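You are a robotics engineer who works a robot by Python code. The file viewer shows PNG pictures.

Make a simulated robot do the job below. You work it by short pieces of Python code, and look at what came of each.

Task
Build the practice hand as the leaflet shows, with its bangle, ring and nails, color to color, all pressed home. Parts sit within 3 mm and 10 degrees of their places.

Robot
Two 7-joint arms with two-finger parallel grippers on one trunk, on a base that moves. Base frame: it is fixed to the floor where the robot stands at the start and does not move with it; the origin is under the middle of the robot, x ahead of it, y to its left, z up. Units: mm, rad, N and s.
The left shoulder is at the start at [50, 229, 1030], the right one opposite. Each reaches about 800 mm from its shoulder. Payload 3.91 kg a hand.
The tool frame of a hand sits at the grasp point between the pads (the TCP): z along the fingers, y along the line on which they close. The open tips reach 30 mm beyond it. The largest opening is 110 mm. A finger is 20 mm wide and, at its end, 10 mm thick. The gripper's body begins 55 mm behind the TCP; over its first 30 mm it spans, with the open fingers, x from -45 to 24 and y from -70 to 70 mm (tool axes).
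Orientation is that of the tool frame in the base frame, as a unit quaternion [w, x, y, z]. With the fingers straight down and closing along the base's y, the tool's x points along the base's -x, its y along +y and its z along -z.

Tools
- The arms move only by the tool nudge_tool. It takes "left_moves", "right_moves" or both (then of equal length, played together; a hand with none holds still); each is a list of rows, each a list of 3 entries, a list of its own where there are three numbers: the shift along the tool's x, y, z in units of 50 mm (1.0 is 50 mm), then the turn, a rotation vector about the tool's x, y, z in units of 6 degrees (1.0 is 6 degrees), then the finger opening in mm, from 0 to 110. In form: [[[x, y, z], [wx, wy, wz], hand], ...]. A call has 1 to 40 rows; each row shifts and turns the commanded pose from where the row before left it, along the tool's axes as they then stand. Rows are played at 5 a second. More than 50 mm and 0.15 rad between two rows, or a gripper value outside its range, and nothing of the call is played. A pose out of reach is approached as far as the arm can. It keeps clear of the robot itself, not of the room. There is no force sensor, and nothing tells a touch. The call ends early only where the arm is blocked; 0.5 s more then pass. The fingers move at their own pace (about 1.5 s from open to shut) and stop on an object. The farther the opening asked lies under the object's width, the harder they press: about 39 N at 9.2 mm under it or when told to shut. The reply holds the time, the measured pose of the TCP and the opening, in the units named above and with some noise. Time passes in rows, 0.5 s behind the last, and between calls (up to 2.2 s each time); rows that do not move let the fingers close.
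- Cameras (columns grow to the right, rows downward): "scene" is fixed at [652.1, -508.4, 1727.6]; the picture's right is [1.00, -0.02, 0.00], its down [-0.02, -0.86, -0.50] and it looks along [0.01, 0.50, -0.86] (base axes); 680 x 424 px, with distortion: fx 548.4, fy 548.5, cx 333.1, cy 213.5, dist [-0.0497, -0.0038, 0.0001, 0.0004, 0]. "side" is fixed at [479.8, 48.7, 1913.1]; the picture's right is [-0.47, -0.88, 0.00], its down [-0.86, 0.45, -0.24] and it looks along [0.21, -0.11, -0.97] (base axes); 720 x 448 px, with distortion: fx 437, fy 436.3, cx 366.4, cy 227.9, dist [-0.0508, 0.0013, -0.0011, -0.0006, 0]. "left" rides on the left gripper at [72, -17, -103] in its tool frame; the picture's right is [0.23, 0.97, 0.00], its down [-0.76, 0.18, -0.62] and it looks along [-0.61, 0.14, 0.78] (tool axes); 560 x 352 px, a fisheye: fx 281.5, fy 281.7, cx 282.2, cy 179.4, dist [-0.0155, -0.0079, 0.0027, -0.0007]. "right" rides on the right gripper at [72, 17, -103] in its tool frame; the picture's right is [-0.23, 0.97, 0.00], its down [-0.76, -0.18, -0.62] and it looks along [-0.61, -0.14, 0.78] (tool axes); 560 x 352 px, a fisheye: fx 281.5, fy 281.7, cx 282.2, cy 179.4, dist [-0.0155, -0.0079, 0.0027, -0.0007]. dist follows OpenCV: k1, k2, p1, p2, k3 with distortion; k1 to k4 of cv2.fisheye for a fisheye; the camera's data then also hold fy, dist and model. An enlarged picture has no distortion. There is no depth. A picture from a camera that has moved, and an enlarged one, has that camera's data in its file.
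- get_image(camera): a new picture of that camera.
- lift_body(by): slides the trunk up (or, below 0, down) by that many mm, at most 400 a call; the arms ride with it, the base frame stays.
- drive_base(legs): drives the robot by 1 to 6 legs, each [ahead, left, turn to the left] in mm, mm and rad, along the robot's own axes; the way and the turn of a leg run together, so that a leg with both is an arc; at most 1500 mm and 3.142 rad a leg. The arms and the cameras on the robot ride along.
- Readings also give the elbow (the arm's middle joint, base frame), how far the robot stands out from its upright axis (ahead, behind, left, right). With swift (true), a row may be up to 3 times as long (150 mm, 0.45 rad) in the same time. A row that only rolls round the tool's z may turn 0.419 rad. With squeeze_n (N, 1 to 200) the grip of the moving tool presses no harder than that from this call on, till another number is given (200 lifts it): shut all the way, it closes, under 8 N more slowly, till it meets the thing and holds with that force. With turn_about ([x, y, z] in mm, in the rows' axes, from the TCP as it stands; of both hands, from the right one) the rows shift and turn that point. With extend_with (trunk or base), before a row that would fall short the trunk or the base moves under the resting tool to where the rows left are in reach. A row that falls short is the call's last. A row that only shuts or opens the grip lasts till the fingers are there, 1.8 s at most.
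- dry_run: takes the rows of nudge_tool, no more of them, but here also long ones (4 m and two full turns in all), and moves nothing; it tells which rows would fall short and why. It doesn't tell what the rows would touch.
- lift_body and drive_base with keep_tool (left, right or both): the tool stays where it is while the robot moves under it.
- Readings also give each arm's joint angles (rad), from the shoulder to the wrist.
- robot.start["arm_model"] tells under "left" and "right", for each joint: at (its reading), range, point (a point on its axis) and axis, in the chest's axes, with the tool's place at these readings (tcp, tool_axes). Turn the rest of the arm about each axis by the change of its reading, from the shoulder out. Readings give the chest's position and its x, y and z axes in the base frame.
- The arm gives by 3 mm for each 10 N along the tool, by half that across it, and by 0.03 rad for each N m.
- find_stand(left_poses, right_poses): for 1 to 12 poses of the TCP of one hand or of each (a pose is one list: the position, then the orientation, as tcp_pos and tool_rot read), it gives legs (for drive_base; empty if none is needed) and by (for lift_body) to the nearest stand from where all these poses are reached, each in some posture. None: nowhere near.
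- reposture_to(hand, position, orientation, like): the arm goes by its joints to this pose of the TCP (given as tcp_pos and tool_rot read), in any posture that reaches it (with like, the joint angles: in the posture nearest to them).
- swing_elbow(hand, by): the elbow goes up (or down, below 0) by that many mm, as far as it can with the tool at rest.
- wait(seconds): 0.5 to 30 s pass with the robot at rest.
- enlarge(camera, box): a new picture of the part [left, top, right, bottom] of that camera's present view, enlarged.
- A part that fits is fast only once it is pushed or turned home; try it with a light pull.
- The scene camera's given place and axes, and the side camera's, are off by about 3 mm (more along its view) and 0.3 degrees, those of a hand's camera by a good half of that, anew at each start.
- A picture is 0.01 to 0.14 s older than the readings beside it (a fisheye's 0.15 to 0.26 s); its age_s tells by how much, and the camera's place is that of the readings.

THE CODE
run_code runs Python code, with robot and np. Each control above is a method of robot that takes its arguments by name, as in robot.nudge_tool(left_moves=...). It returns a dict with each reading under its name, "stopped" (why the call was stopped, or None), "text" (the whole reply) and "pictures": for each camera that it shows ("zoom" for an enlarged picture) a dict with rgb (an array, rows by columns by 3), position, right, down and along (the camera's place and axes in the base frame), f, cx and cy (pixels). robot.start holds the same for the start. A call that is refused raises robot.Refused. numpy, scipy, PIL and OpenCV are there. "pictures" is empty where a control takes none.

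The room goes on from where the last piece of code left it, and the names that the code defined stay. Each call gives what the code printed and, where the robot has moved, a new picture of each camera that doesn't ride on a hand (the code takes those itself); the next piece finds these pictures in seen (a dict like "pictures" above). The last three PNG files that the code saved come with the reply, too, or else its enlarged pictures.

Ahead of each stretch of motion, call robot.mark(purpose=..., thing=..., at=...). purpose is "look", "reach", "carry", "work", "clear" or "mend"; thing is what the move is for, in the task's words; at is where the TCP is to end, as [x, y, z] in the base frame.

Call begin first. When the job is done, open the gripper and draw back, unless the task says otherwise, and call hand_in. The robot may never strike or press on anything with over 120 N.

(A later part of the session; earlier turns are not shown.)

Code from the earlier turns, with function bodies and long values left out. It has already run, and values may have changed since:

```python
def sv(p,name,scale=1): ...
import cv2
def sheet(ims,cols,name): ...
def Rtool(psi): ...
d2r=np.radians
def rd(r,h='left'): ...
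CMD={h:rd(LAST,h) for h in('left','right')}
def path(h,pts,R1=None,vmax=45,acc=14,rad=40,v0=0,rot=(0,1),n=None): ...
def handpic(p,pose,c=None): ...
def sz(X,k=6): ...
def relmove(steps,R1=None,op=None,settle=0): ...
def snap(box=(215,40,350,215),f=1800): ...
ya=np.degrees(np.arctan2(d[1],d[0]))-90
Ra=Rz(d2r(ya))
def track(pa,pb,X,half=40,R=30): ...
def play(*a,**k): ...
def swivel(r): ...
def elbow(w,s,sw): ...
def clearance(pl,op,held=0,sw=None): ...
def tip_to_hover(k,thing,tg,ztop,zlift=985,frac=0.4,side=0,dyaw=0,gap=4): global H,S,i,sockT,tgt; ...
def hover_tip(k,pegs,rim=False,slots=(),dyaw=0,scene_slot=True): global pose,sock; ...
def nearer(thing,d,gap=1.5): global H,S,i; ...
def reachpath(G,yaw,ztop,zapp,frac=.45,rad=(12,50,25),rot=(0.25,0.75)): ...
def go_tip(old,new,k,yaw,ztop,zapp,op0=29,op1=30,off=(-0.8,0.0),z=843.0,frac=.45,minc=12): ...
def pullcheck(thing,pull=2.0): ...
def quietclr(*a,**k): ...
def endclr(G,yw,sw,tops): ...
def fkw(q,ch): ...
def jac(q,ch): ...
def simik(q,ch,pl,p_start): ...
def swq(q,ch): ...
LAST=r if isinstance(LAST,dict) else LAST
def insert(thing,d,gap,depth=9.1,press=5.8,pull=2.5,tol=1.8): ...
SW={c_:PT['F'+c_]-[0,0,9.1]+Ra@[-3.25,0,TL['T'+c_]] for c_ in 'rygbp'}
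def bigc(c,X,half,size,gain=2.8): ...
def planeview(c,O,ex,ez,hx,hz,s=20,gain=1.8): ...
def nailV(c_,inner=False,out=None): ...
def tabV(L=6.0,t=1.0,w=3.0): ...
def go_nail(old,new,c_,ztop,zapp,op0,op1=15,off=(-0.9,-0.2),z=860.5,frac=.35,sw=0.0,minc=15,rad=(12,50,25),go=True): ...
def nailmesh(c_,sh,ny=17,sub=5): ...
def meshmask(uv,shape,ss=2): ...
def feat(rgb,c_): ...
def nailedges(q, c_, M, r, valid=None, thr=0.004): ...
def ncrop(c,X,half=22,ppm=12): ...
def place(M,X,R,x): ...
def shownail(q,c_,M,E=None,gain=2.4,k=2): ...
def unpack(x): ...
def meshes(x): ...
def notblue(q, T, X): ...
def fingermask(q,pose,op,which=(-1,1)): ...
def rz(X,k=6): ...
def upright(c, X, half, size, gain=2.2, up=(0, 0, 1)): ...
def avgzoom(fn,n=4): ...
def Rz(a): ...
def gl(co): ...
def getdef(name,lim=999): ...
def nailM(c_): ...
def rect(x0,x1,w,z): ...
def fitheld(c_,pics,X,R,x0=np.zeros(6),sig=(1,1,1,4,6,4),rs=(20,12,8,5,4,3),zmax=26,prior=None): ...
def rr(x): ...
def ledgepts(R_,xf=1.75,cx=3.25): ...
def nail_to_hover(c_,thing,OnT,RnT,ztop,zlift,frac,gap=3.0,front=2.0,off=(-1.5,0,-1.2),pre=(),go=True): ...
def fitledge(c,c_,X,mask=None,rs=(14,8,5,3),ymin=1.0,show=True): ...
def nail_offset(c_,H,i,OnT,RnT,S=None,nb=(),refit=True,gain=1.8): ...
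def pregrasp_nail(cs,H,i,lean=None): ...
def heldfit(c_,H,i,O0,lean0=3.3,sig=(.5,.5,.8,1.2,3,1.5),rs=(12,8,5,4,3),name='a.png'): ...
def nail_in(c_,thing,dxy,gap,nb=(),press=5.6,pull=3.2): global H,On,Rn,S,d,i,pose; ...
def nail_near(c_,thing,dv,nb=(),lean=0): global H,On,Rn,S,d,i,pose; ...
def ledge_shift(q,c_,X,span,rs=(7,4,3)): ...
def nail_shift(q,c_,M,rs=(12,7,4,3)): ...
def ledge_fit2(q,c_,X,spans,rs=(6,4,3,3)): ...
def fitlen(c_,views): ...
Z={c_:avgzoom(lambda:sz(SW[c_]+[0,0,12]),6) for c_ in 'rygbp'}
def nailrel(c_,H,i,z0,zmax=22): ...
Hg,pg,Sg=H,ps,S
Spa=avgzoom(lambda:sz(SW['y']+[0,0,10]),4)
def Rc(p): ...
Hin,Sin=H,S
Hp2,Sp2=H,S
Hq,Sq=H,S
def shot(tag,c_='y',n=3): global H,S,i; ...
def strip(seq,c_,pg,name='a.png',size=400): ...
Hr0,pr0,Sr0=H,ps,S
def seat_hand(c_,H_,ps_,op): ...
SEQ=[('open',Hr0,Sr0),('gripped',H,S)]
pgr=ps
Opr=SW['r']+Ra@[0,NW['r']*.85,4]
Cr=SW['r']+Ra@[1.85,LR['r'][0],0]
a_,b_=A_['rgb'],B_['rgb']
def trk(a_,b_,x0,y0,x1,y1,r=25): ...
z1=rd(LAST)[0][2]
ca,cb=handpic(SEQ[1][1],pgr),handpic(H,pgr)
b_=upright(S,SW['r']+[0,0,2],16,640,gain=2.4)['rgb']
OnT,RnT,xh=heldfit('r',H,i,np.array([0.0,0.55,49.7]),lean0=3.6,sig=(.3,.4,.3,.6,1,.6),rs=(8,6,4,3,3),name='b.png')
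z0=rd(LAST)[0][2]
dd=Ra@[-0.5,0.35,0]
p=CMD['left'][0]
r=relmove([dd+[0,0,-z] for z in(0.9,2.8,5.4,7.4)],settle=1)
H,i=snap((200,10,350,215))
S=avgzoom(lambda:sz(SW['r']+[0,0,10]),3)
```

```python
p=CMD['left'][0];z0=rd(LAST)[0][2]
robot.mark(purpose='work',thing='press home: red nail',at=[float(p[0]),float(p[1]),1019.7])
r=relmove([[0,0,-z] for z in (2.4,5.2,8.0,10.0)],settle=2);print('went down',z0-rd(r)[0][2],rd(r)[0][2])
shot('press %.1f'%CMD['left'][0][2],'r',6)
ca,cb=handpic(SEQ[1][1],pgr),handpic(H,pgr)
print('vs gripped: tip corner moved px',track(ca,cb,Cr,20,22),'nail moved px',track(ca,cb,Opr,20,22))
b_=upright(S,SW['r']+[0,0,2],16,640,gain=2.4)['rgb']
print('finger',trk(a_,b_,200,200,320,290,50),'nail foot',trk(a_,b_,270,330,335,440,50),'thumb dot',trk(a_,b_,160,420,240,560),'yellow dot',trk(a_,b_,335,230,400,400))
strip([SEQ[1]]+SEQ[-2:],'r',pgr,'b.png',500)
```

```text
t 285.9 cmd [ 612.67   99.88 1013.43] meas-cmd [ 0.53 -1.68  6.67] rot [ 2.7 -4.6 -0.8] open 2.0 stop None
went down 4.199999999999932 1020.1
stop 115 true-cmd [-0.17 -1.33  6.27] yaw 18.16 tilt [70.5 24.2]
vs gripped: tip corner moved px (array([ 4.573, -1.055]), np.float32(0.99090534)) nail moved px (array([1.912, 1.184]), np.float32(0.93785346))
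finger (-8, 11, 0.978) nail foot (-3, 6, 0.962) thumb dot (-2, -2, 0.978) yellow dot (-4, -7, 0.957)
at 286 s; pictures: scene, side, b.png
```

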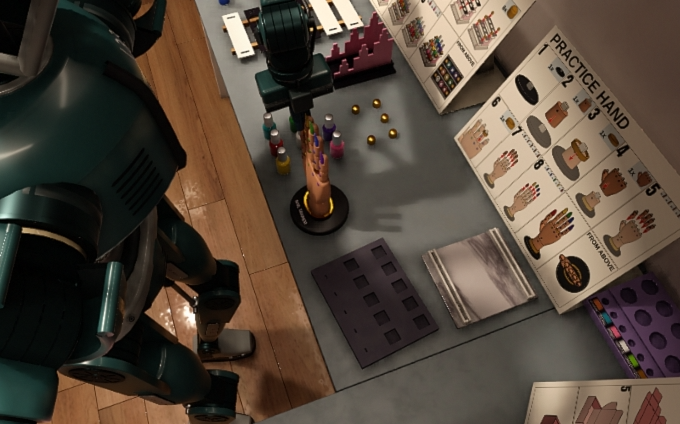

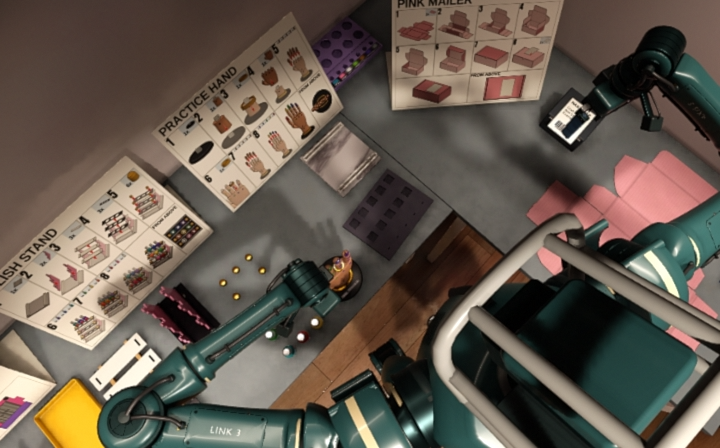

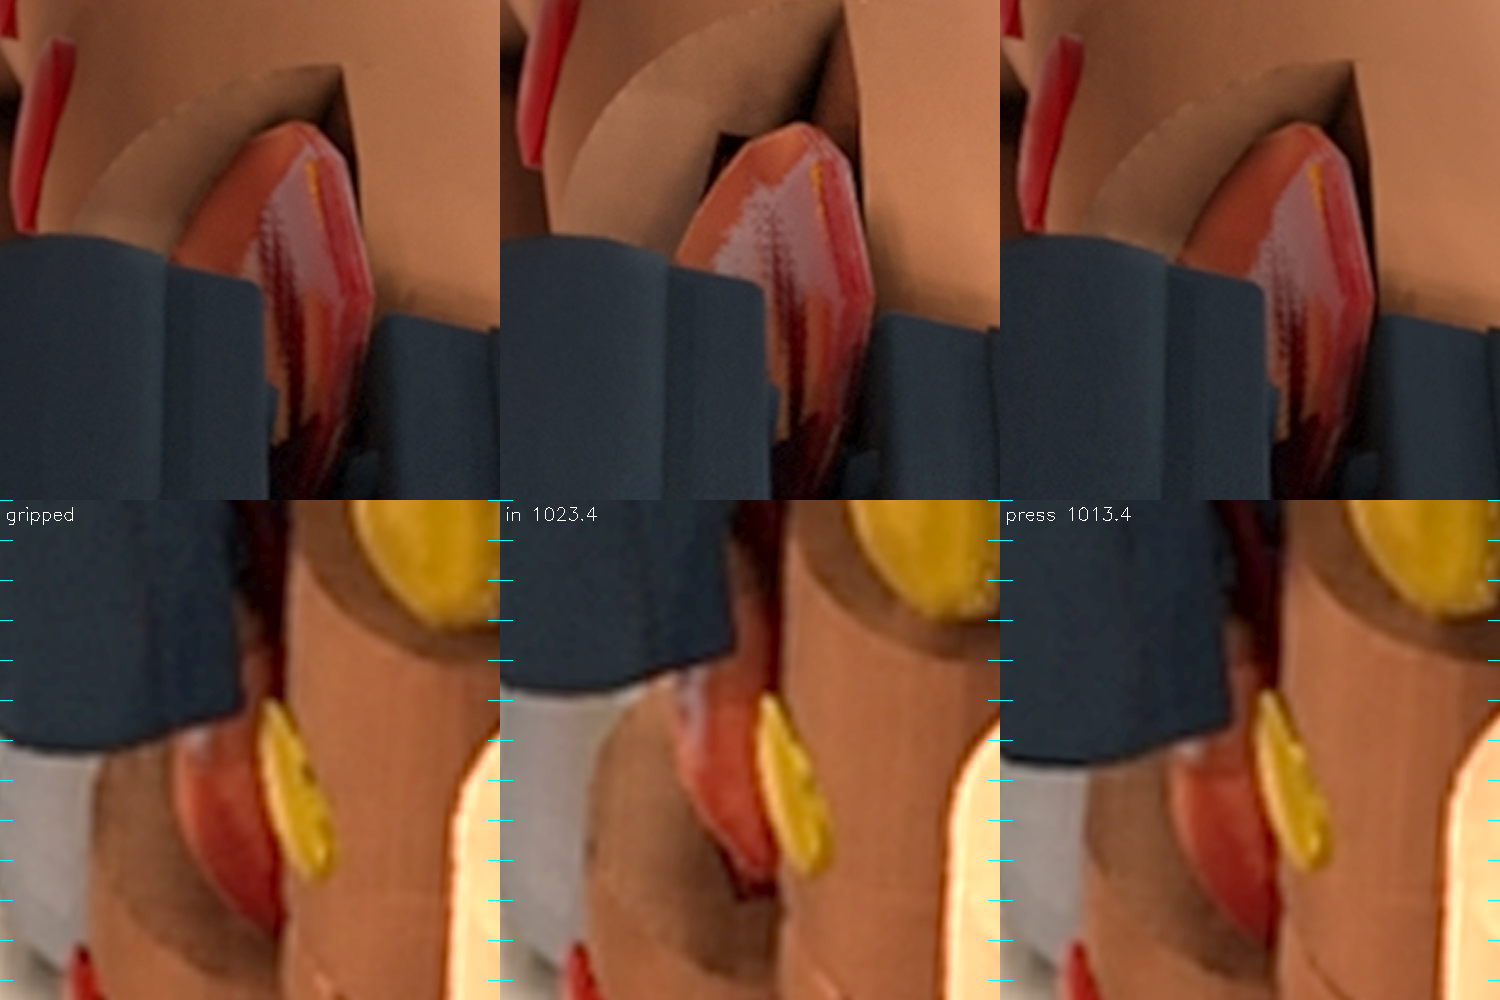

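```python
p=CMD['left'][0]
robot.mark(purpose='work',thing='light pull: red nail',at=[float(p[0]),float(p[1]),1020.0])
up=1021.9-p[2];r=relmove([[0,0,up*.45],[0,0,up*.8],[0,0,up*.95],[0,0,up]],settle=1)
shot('pull %.1f'%CMD['left'][0][2],'r',6)
ca,cb=handpic(SEQ[-2][1],pgr),handpic(H,pgr)
print('vs pressed: tip corner moved px',track(ca,cb,Cr,20,22),'nail moved px',track(ca,cb,Opr,20,22))
b_=upright(S,SW['r']+[0,0,2],16,640,gain=2.4)['rgb']
print('vs gripped: finger',trk(a_,b_,200,200,320,290,50),'nail foot',trk(a_,b_,270,330,335,440,50),'thumb dot',trk(a_,b_,160,420,240,560),'yellow dot',trk(a_,b_,335,230,400,400))
strip([SEQ[1]]+SEQ[-2:],'r',pgr,'b.png',500)
```

```text
t 287.0 cmd [ 612.67   99.88 1021.9 ] meas-cmd [ 0.93 -1.58 -1.5 ] rot [ 0.2  2.2 -0.8] open 2.0 stop None
stop 116 true-cmd [-0.04 -1.03 -2.13] yaw 18.20 tilt [63.1 19.9]
vs pressed: tip corner moved px (array([-0.278, -0.26 ]), np.float32(0.99304545)) nail moved px (array([-0.069, -0.167]), np.float32(0.99232984))
vs gripped: finger (-1, 9, 0.978) nail foot (0, 5, 0.958) thumb dot (0, -1, 0.996) yellow dot (-1, -1, 0.979)
at 287 s; pictures: scene, side, b.png
```

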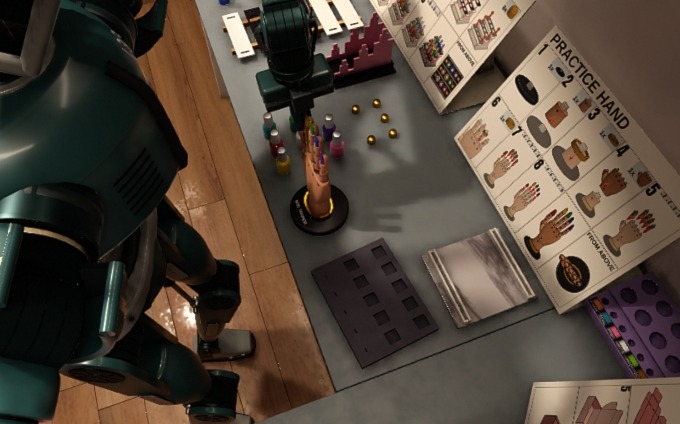

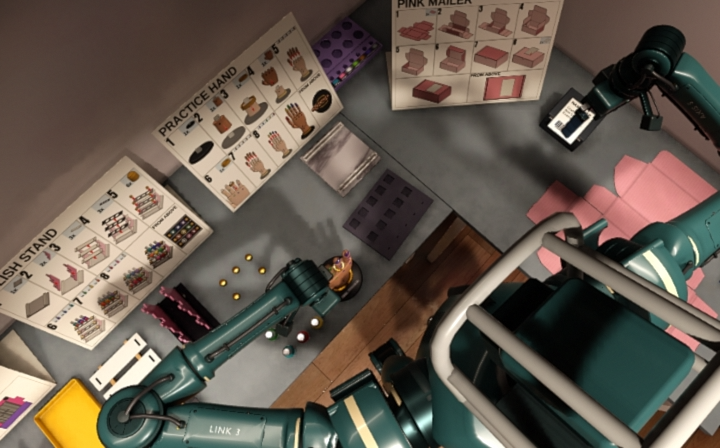

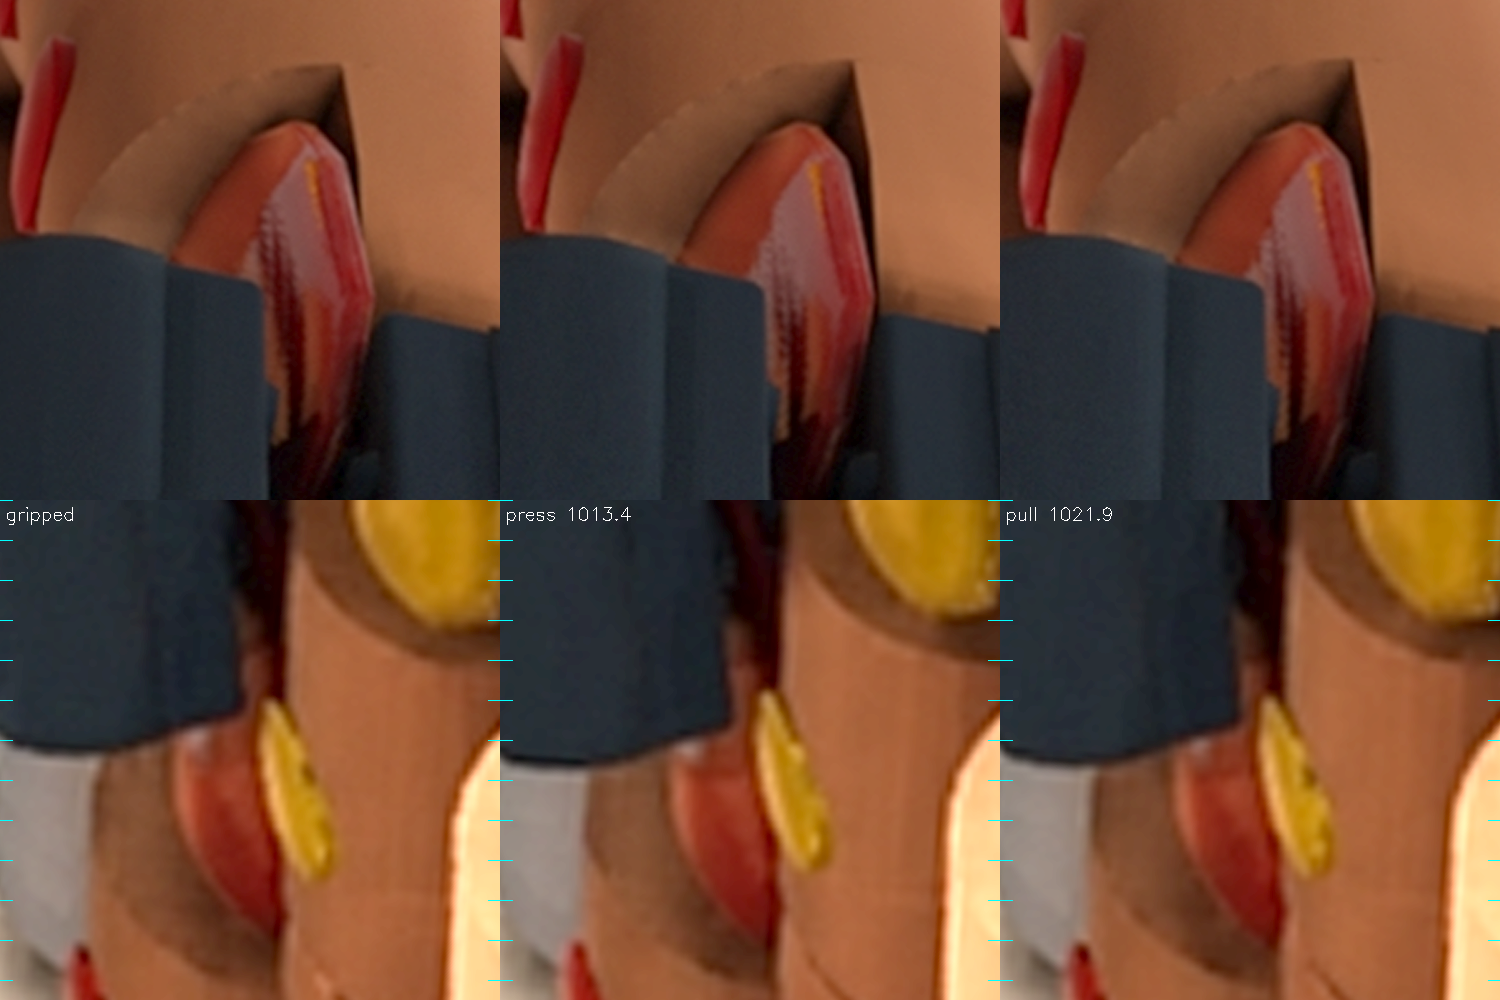

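```python
p,R0_=CMD['left'];a=np.array([p[0],p[1],1021.0]);END=np.array([606.,135,1190])
robot.mark(purpose='clear',thing='red nail',at=list(map(float,END)))
r=play([(a,R0_),(a,R0_)],[0,15])
shot('released','r',6)
b_=upright(S,SW['r']+[0,0,2],16,640,gain=2.4)['rgb']
print('vs gripped: nail foot',trk(a_,b_,270,330,335,440,50),'thumb dot',trk(a_,b_,160,420,240,560),'yellow dot',trk(a_,b_,335,230,400,400))
strip([SEQ[0]]+SEQ[-2:],'r',pgr,'b.png',500)
pl=path('left',[np.array([p[0],p[1],1125.]),END],Rtool(d2r(ya)),vmax=36,acc=7,rad=30,rot=(0.5,1))
print([np.round(q_).astype(int).tolist() for q_,_ in pl]);_=clearance(pl[2:],20)
```

```text
t 288.1 cmd [ 612.67   99.88 1021.  ] meas-cmd [ 0.23 -0.18 -2.6 ] rot [0.2 2.2 0.4] open 15.0 stop None
stop 117 true-cmd [-0.41 -0.   -3.02] yaw 18.23 tilt [62.7 20.3]
vs gripped: nail foot (0, 9, 0.943) thumb dot (-1, 0, 0.982) yellow dot (-1, 2, 0.939)
[[613, 100, 1025], [613, 100, 1036], [613, 100, 1054], [613, 100, 1078], [613, 101, 1109], [611, 108, 1139], [609, 119, 1161], [607, 128, 1177], [606, 133, 1186], [606, 135, 1190]]
clearance {'camera': (114, [613, 100, 1029]), 'body': (20, [613, 100, 1029]), 'fingers': (-3, [613, 100, 1029]), 'forearm': (126, [613, 100, 1029]), 'upper': (282, [613, 100, 1029]), 'elbow': (327, [613, 100, 1029])}
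at 288 s; pictures: scene, side, b.png
```

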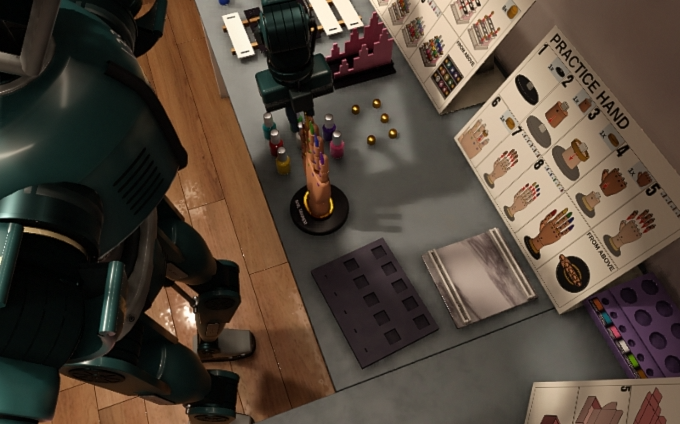

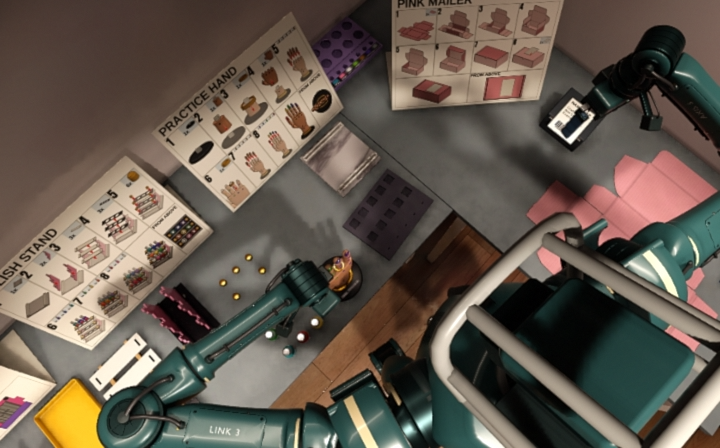

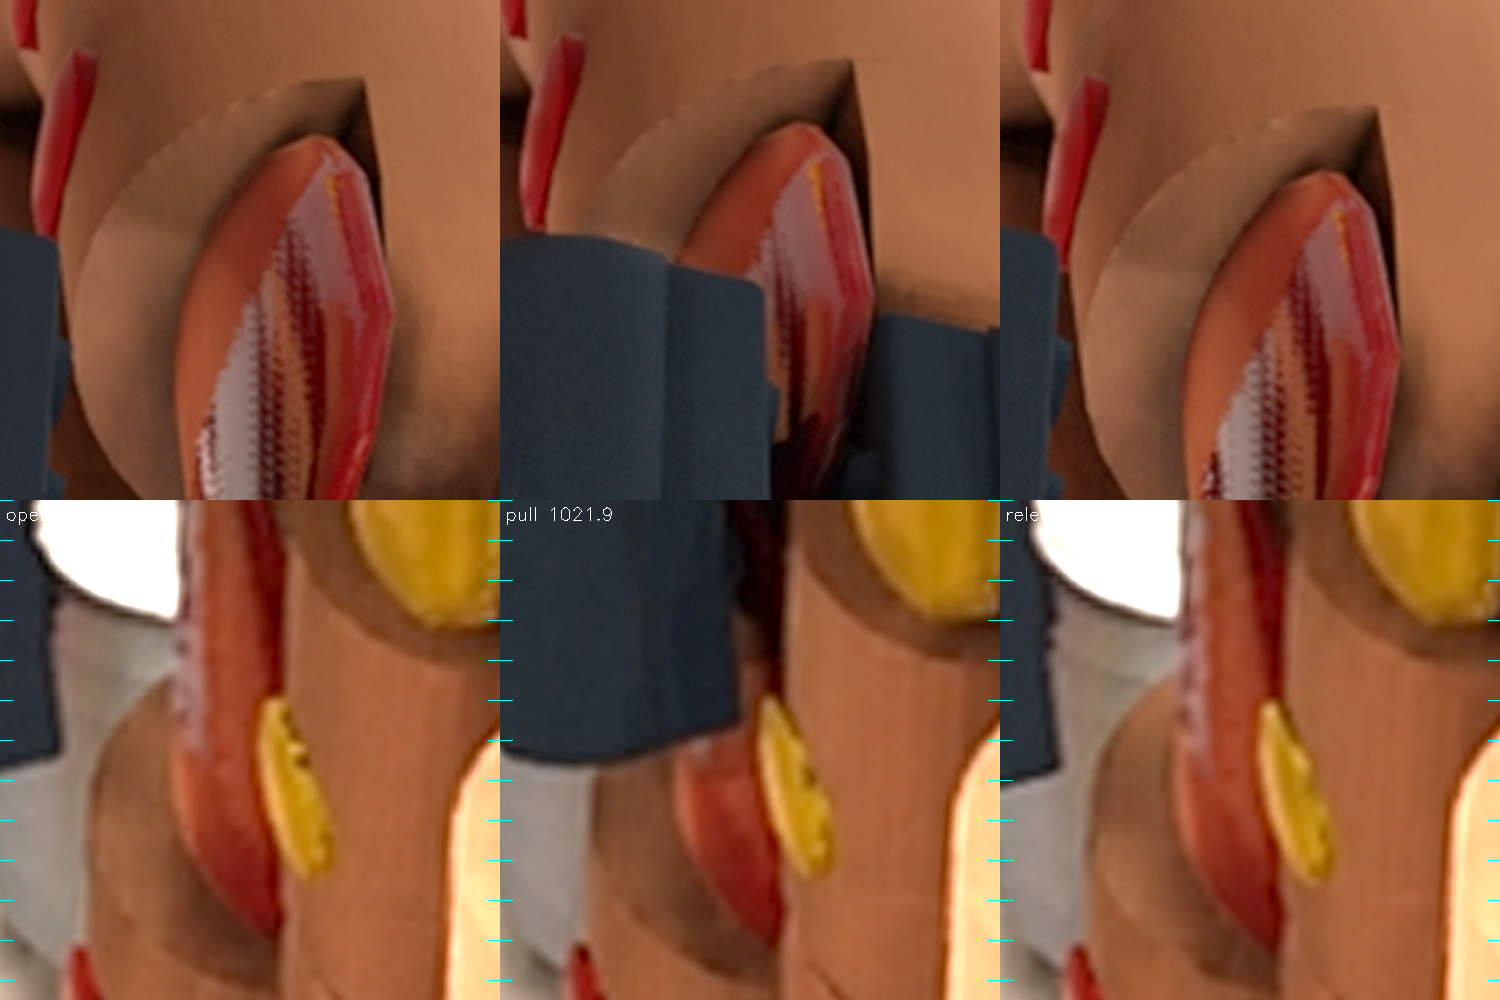

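```python
ops=[15,15,25,42,60,78,96,110,110,110][:len(pl)]
r=play(pl+[pl[-1]],ops+[110])
Z2={c_:avgzoom(lambda:sz(SW[c_]+[0,0,12]),8) for c_ in 'rygbp'}
ims=[upright(Z[c_],SW[c_]+[0,0,9],17,380,gain=1.8)['rgb'] for c_ in 'rygbp']+[upright(Z2[c_],SW[c_]+[0,0,9],17,380,gain=1.8)['rgb'] for c_ in 'rygbp']
sheet(ims,5,'a.png')
W1=avgzoom(lambda:sz(np.array([634,50,950.]),3),4);sv(upright(W1,np.array([634,50,945.]),105,1100,gain=1.6),'b.png')
```

```text
t 290.6 cmd [ 606.  135. 1190.] meas-cmd [ 0.1  0.1 -1.2] rot [ 0.4 -2.8 -2.4] open 109.5 stop None
at 291 s; pictures: scene, side, a.png, b.png
```

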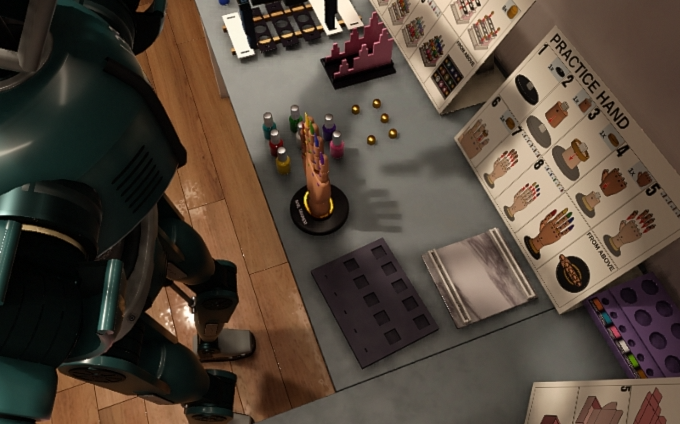

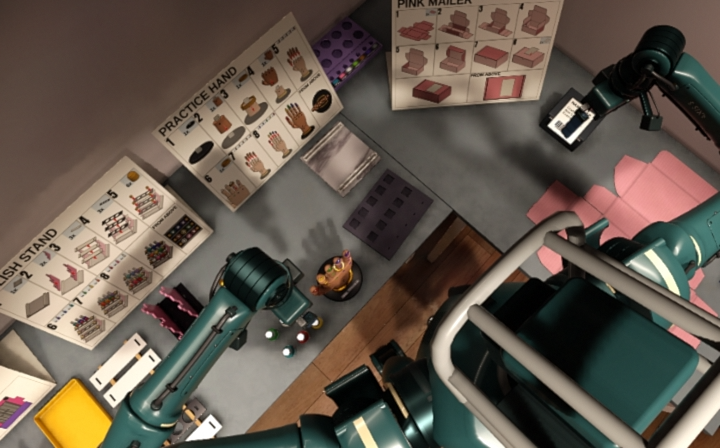

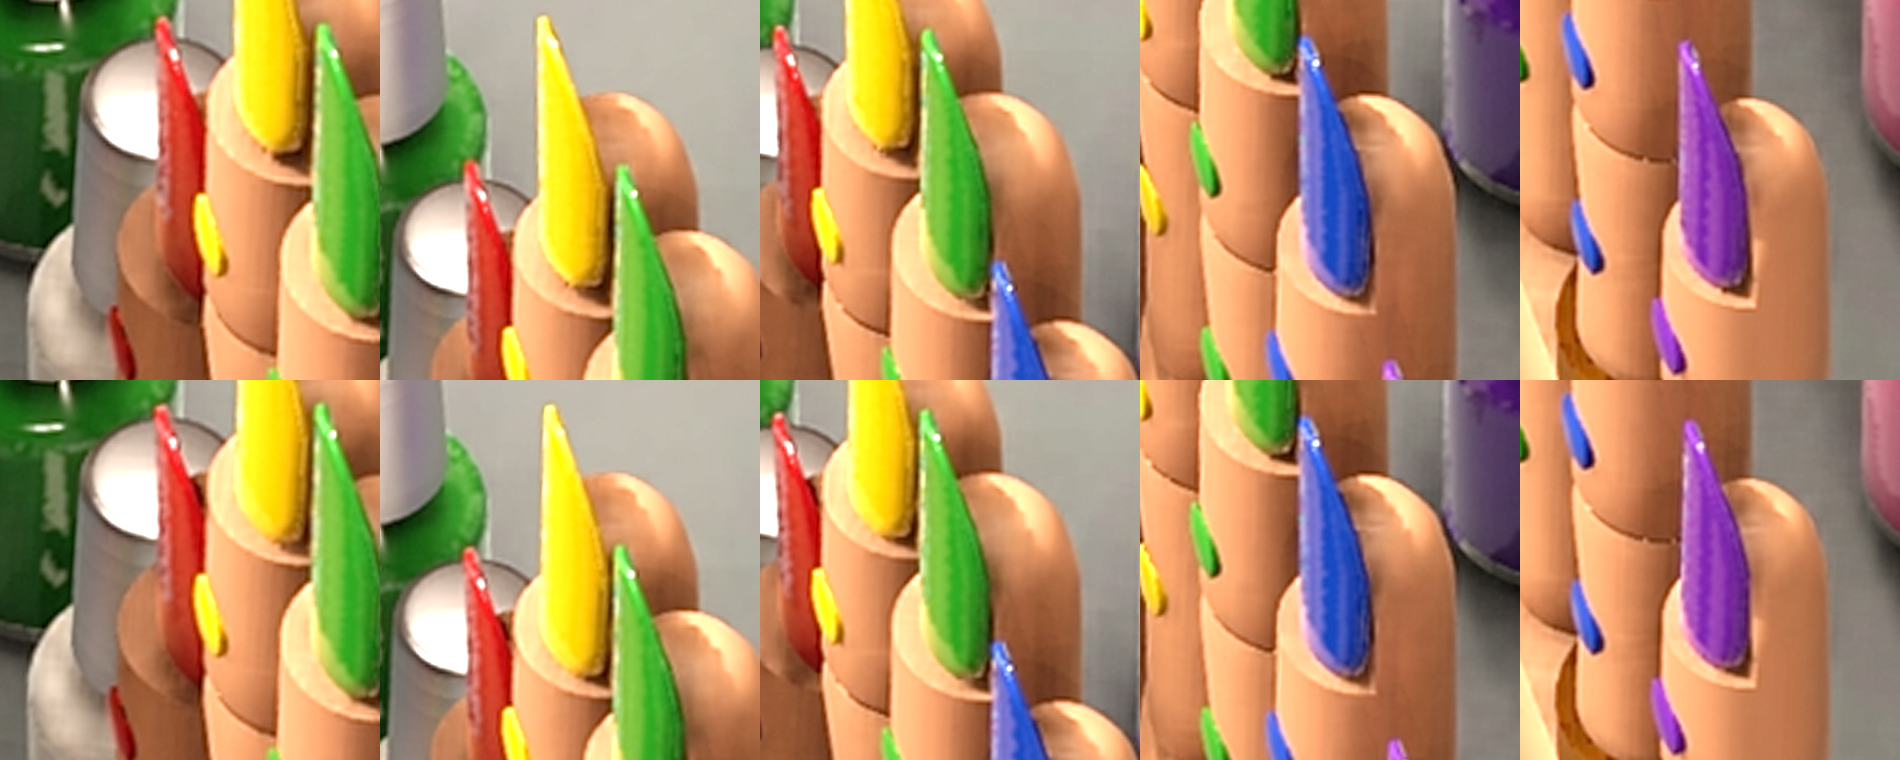

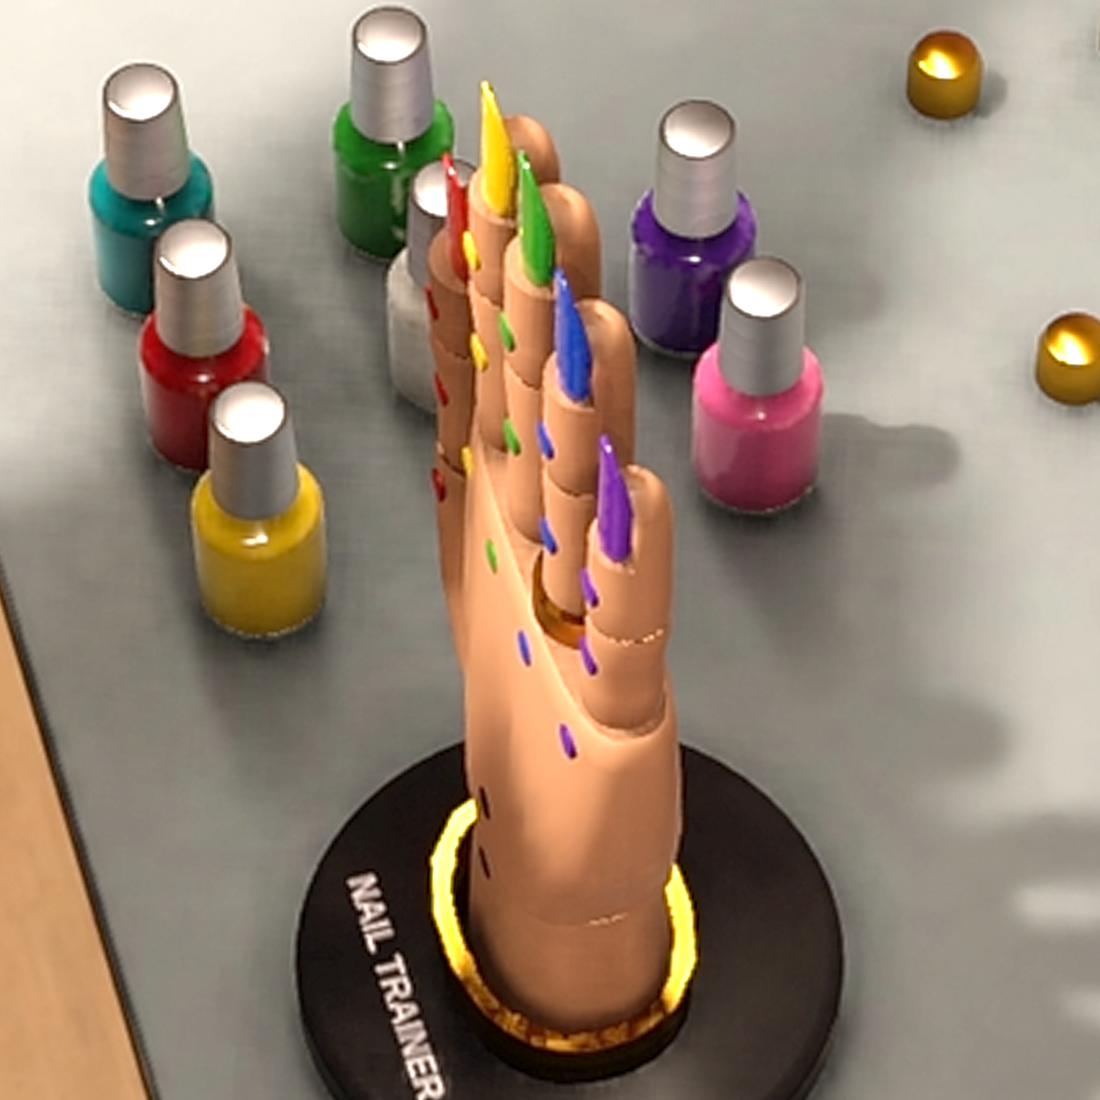

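```python
ims=[]
for c_ in 'gbp':
    A1=upright(Z[c_],SW[c_]+[0,0,12],16,600,gain=1.8)['rgb'];B1=upright(Z2[c_],SW[c_]+[0,0,12],16,600,gain=1.8)['rgb']
    ims+=[A1,B1,np.clip(128+2*(B1.astype(int)-A1.astype(int)),0,255).astype(np.uint8)]
sheet(ims,3,'a.png')
hist=[('253',Z['y']),('257',Sg),('259',Spa),('265',Sin),('267',Sp2),('268',Sq),('279',Sr0)]+[(t_,s_) for t_,_,s_ in SEQ[1:]]+[('291',Z2['y'])]
ims=[]
for t_,s_ in hist:
    im=upright(s_,SW['p']+[0,0,12],16,320,gain=1.8)['rgb'].copy();cv2.putText(im,t_,(3,16),0,.5,(255,255,255),1);cv2.line(im,(150,0),(150,40),(0,255,255),1);ims.append(im)
sheet(ims,6,'b.png')
```

```text
at 291 s; pictures: a.png, b.png
```

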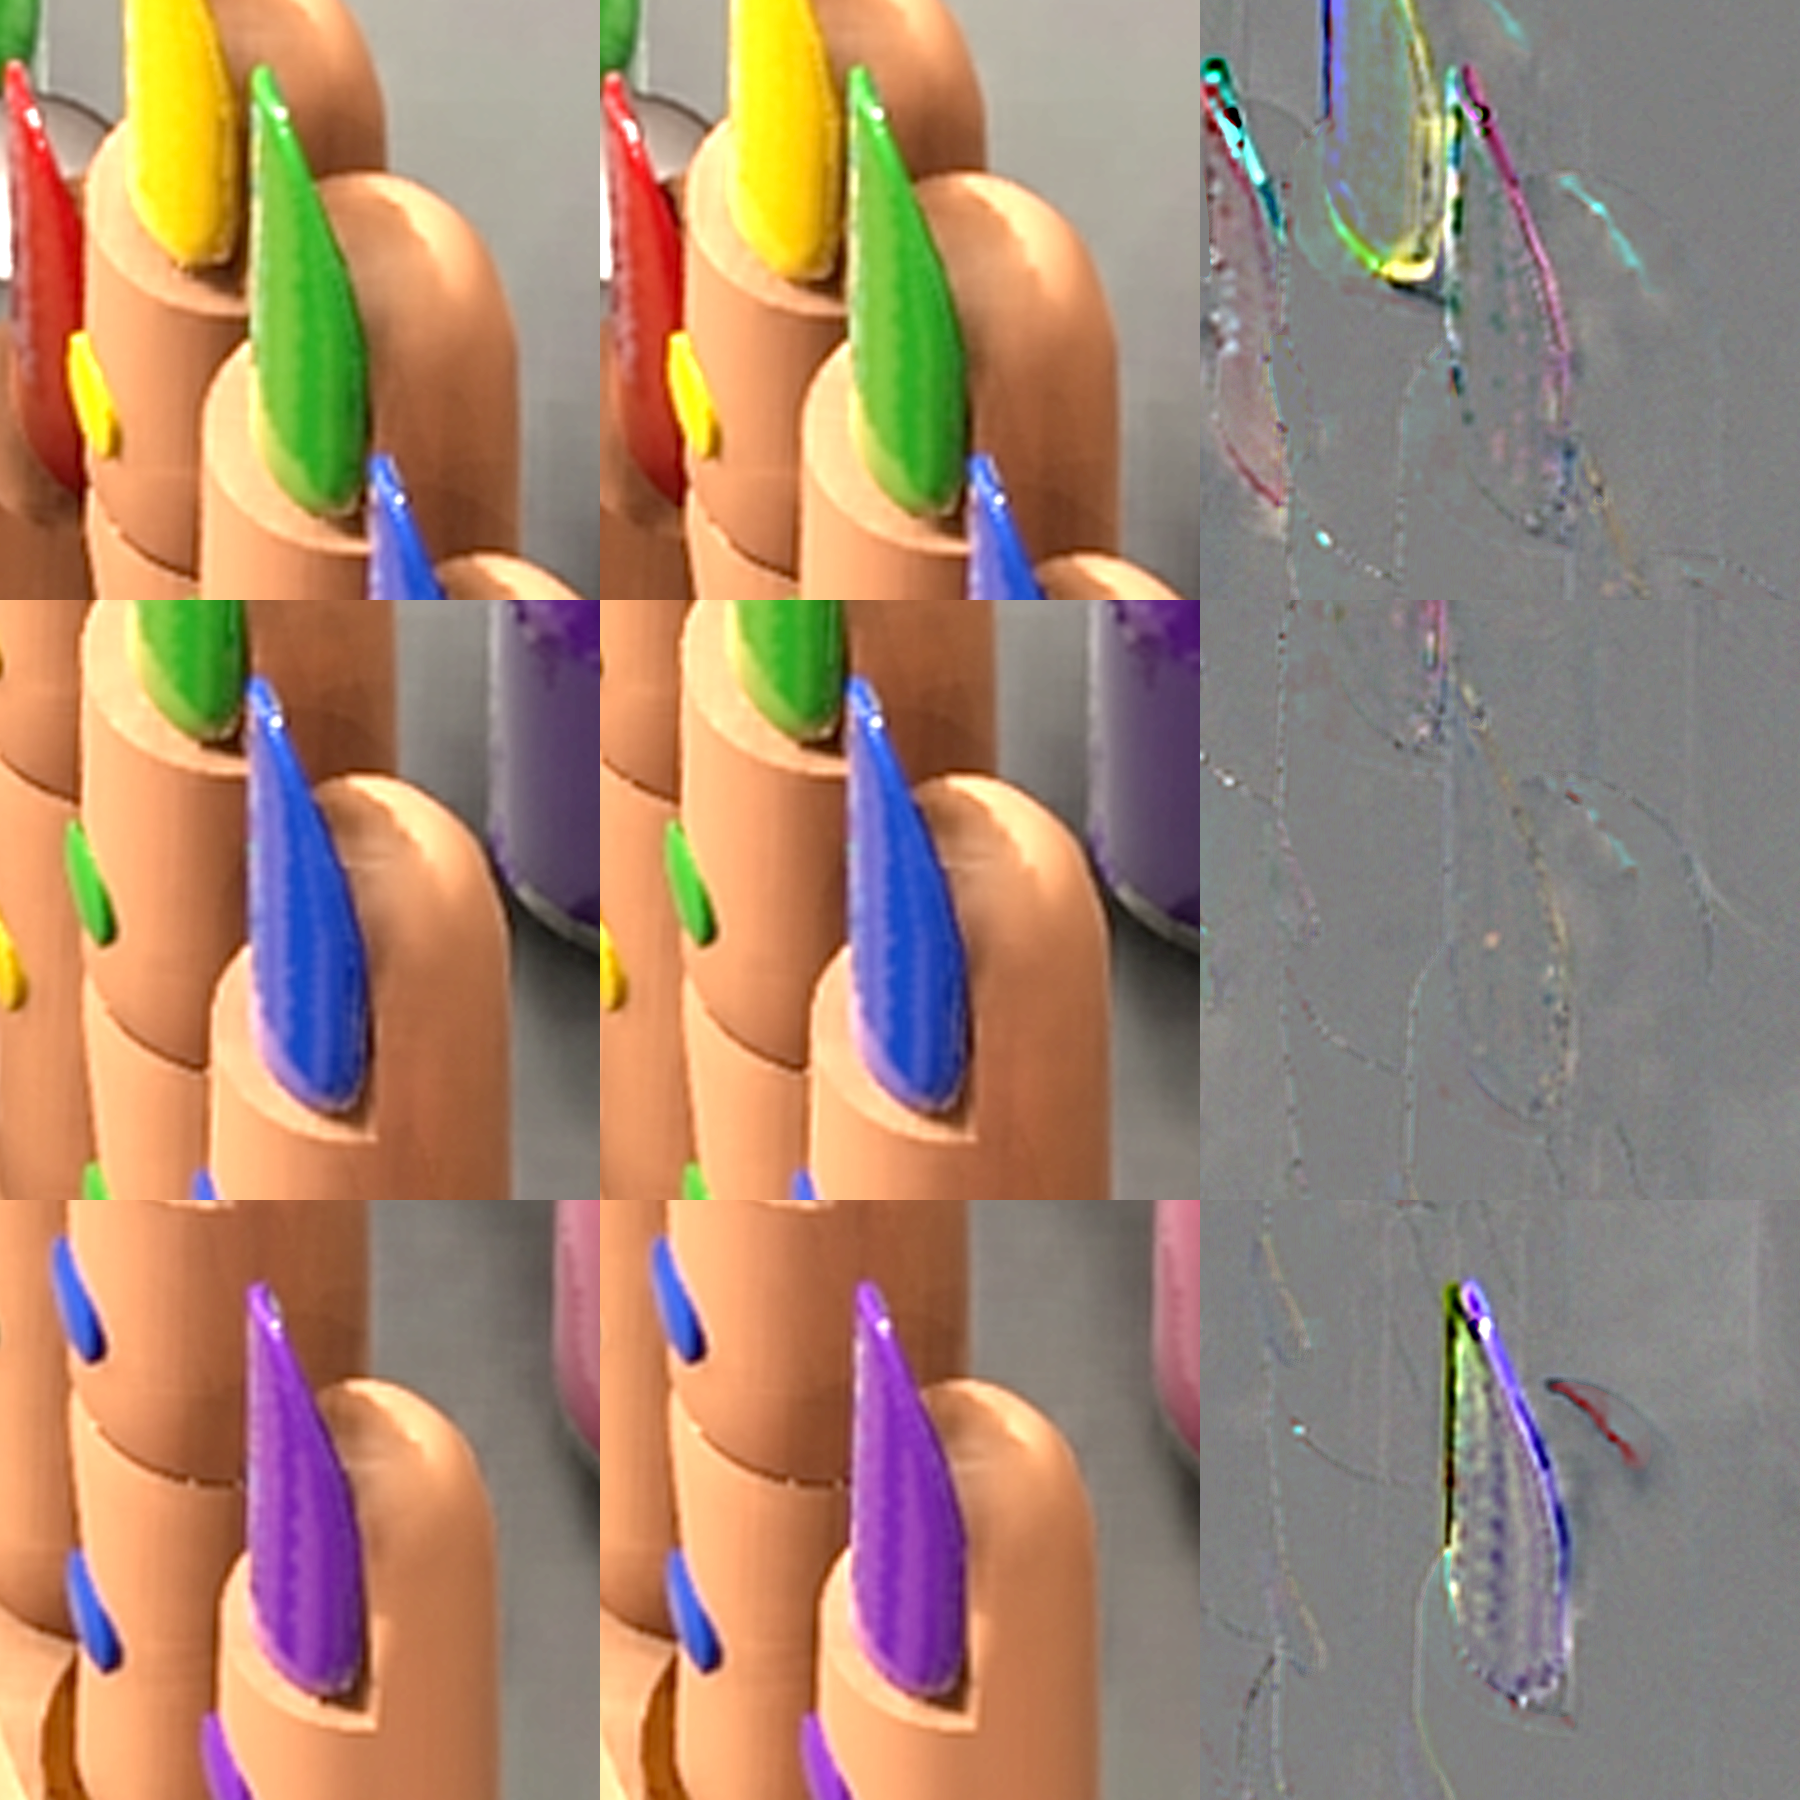

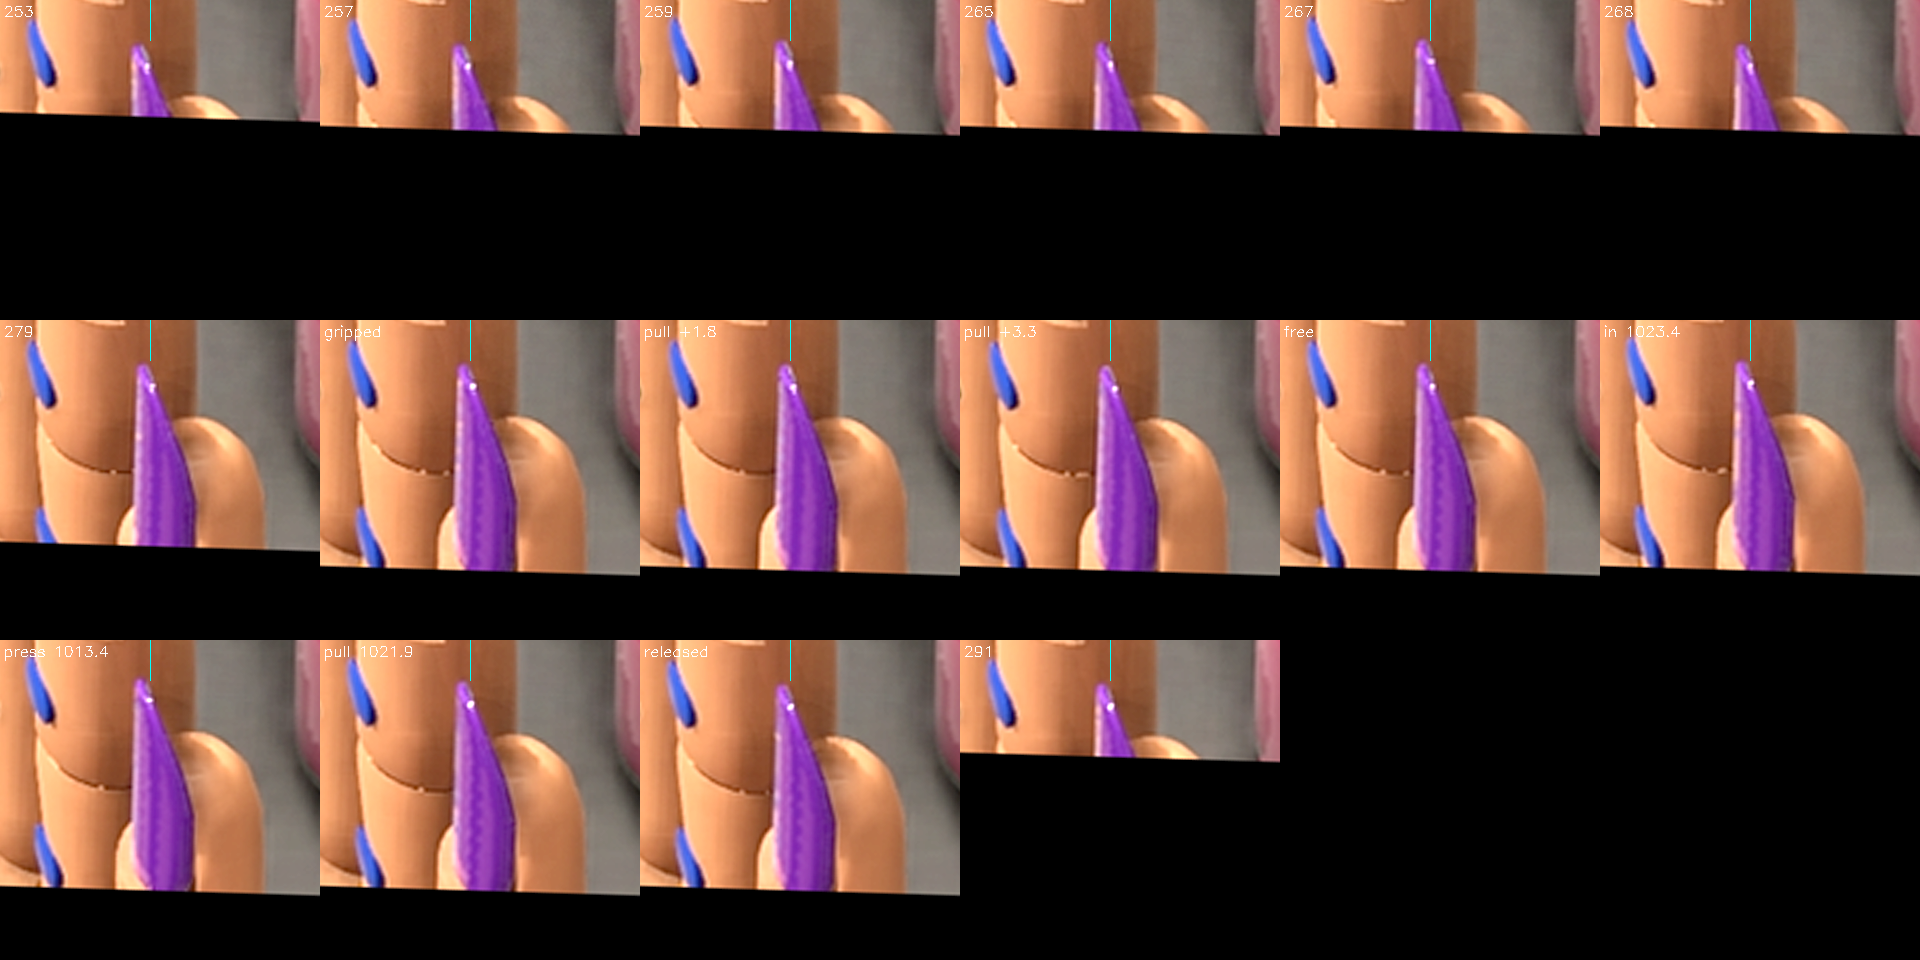

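```python
from scipy.optimize import minimize
def subtrk(a,b,box,r=14):
    x0,y0,x1,y1=box;g=lambda im:cv2.GaussianBlur(im.astype(np.float32),(0,0),2.5)
    T=g(a)[y0:y1,x0:x1];W=g(b)[y0-r:y1+r,x0-r:x1+r];m=cv2.matchTemplate(W,T,cv2.TM_CCOEFF_NORMED);_,v,_,l=cv2.minMaxLoc(m);x,y=l
    f=lambda a,b,c:0.5*(a-c)/(a-2*b+c)
    if 0<x<2*r and 0<y<2*r: return np.array([x-r+f(*m[y,x-1:x+2]),y-r+f(*m[y-1:y+2,x])]),v
    return np.array([np.nan,np.nan]),v
def apexrel(ref,s_,c_):
    X=SW[c_]+[0,0,27];A1=upright(ref,X,10,400,gain=1.8)['rgb'];B1=upright(s_,X,10,400,gain=1.8)['rgb']
    return subtrk(A1,B1,(120,125,205,230))[0]/20
r=robot.wait(seconds=20);LAST=r
Z3={c_:avgzoom(lambda:sz(SW[c_]+[0,0,12]),6) for c_ in 'rygbp'}
hist=[('253',Z['y']),('257',Sg),('265',Sin),('268',Sq),('279',Sr0),('283',SEQ[4][2]),('288',SEQ[-1][2]),('291',Z2['y']),('311',Z3['y'])]
for t_,s_ in hist: print(t_,' '.join(c_+str(np.round(apexrel(Z2['y'],s_,c_),2)) for c_ in 'rygbp'))
ims=[]
for c_ in 'rygbp':
    A1=upright(Z2[c_],SW[c_]+[0,0,12],16,380,gain=1.8)['rgb'];B1=upright(Z3[c_],SW[c_]+[0,0,12],16,380,gain=1.8)['rgb']
    ims+=[B1,np.clip(128+2*(B1.astype(int)-A1.astype(int)),0,255).astype(np.uint8)]
sheet(ims[0::2]+ims[1::2],5,'a.png')
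```

```text
253 r[ 0.13 -0.65] y[nan nan] g[ 0.13 -0.01] b[ 0.02 -0.02] p[-0.4   0.05]
257 r[nan nan] y[nan nan] g[ 0.27 -0.06] b[ 0.13 -0.  ] p[-0.3   0.05]
265 r[nan nan] y[nan nan] g[ 0.02 -0.07] b[-0.05 -0.13] p[-0.01 -0.1 ]
268 r[nan nan] y[nan nan] g[-0.03 -0.01] b[-0.1   0.12] p[-0.03  0.06]
279 r[ 0.03 -0.58] y[-0.16  0.36] g[0.1  0.09] b[0.04 0.05] p[0.1  0.08]
283 r[nan nan] y[0.14 0.23] g[0.15 0.19] b[0.05 0.03] p[0.1  0.06]
288 r[ 0.   -0.02] y[0.02 0.18] g[0.11 0.16] b[0.02 0.03] p[0.02 0.05]
291 r[-0. -0.] y[-0.  0.] g[-0.  0.] b[-0. -0.] p[0. 0.]
311 r[-0. -0.] y[ 0. -0.] g[-0.  0.] b[ 0. -0.] p[ 0. -0.]
at 311 s; pictures: scene, side, a.png
```

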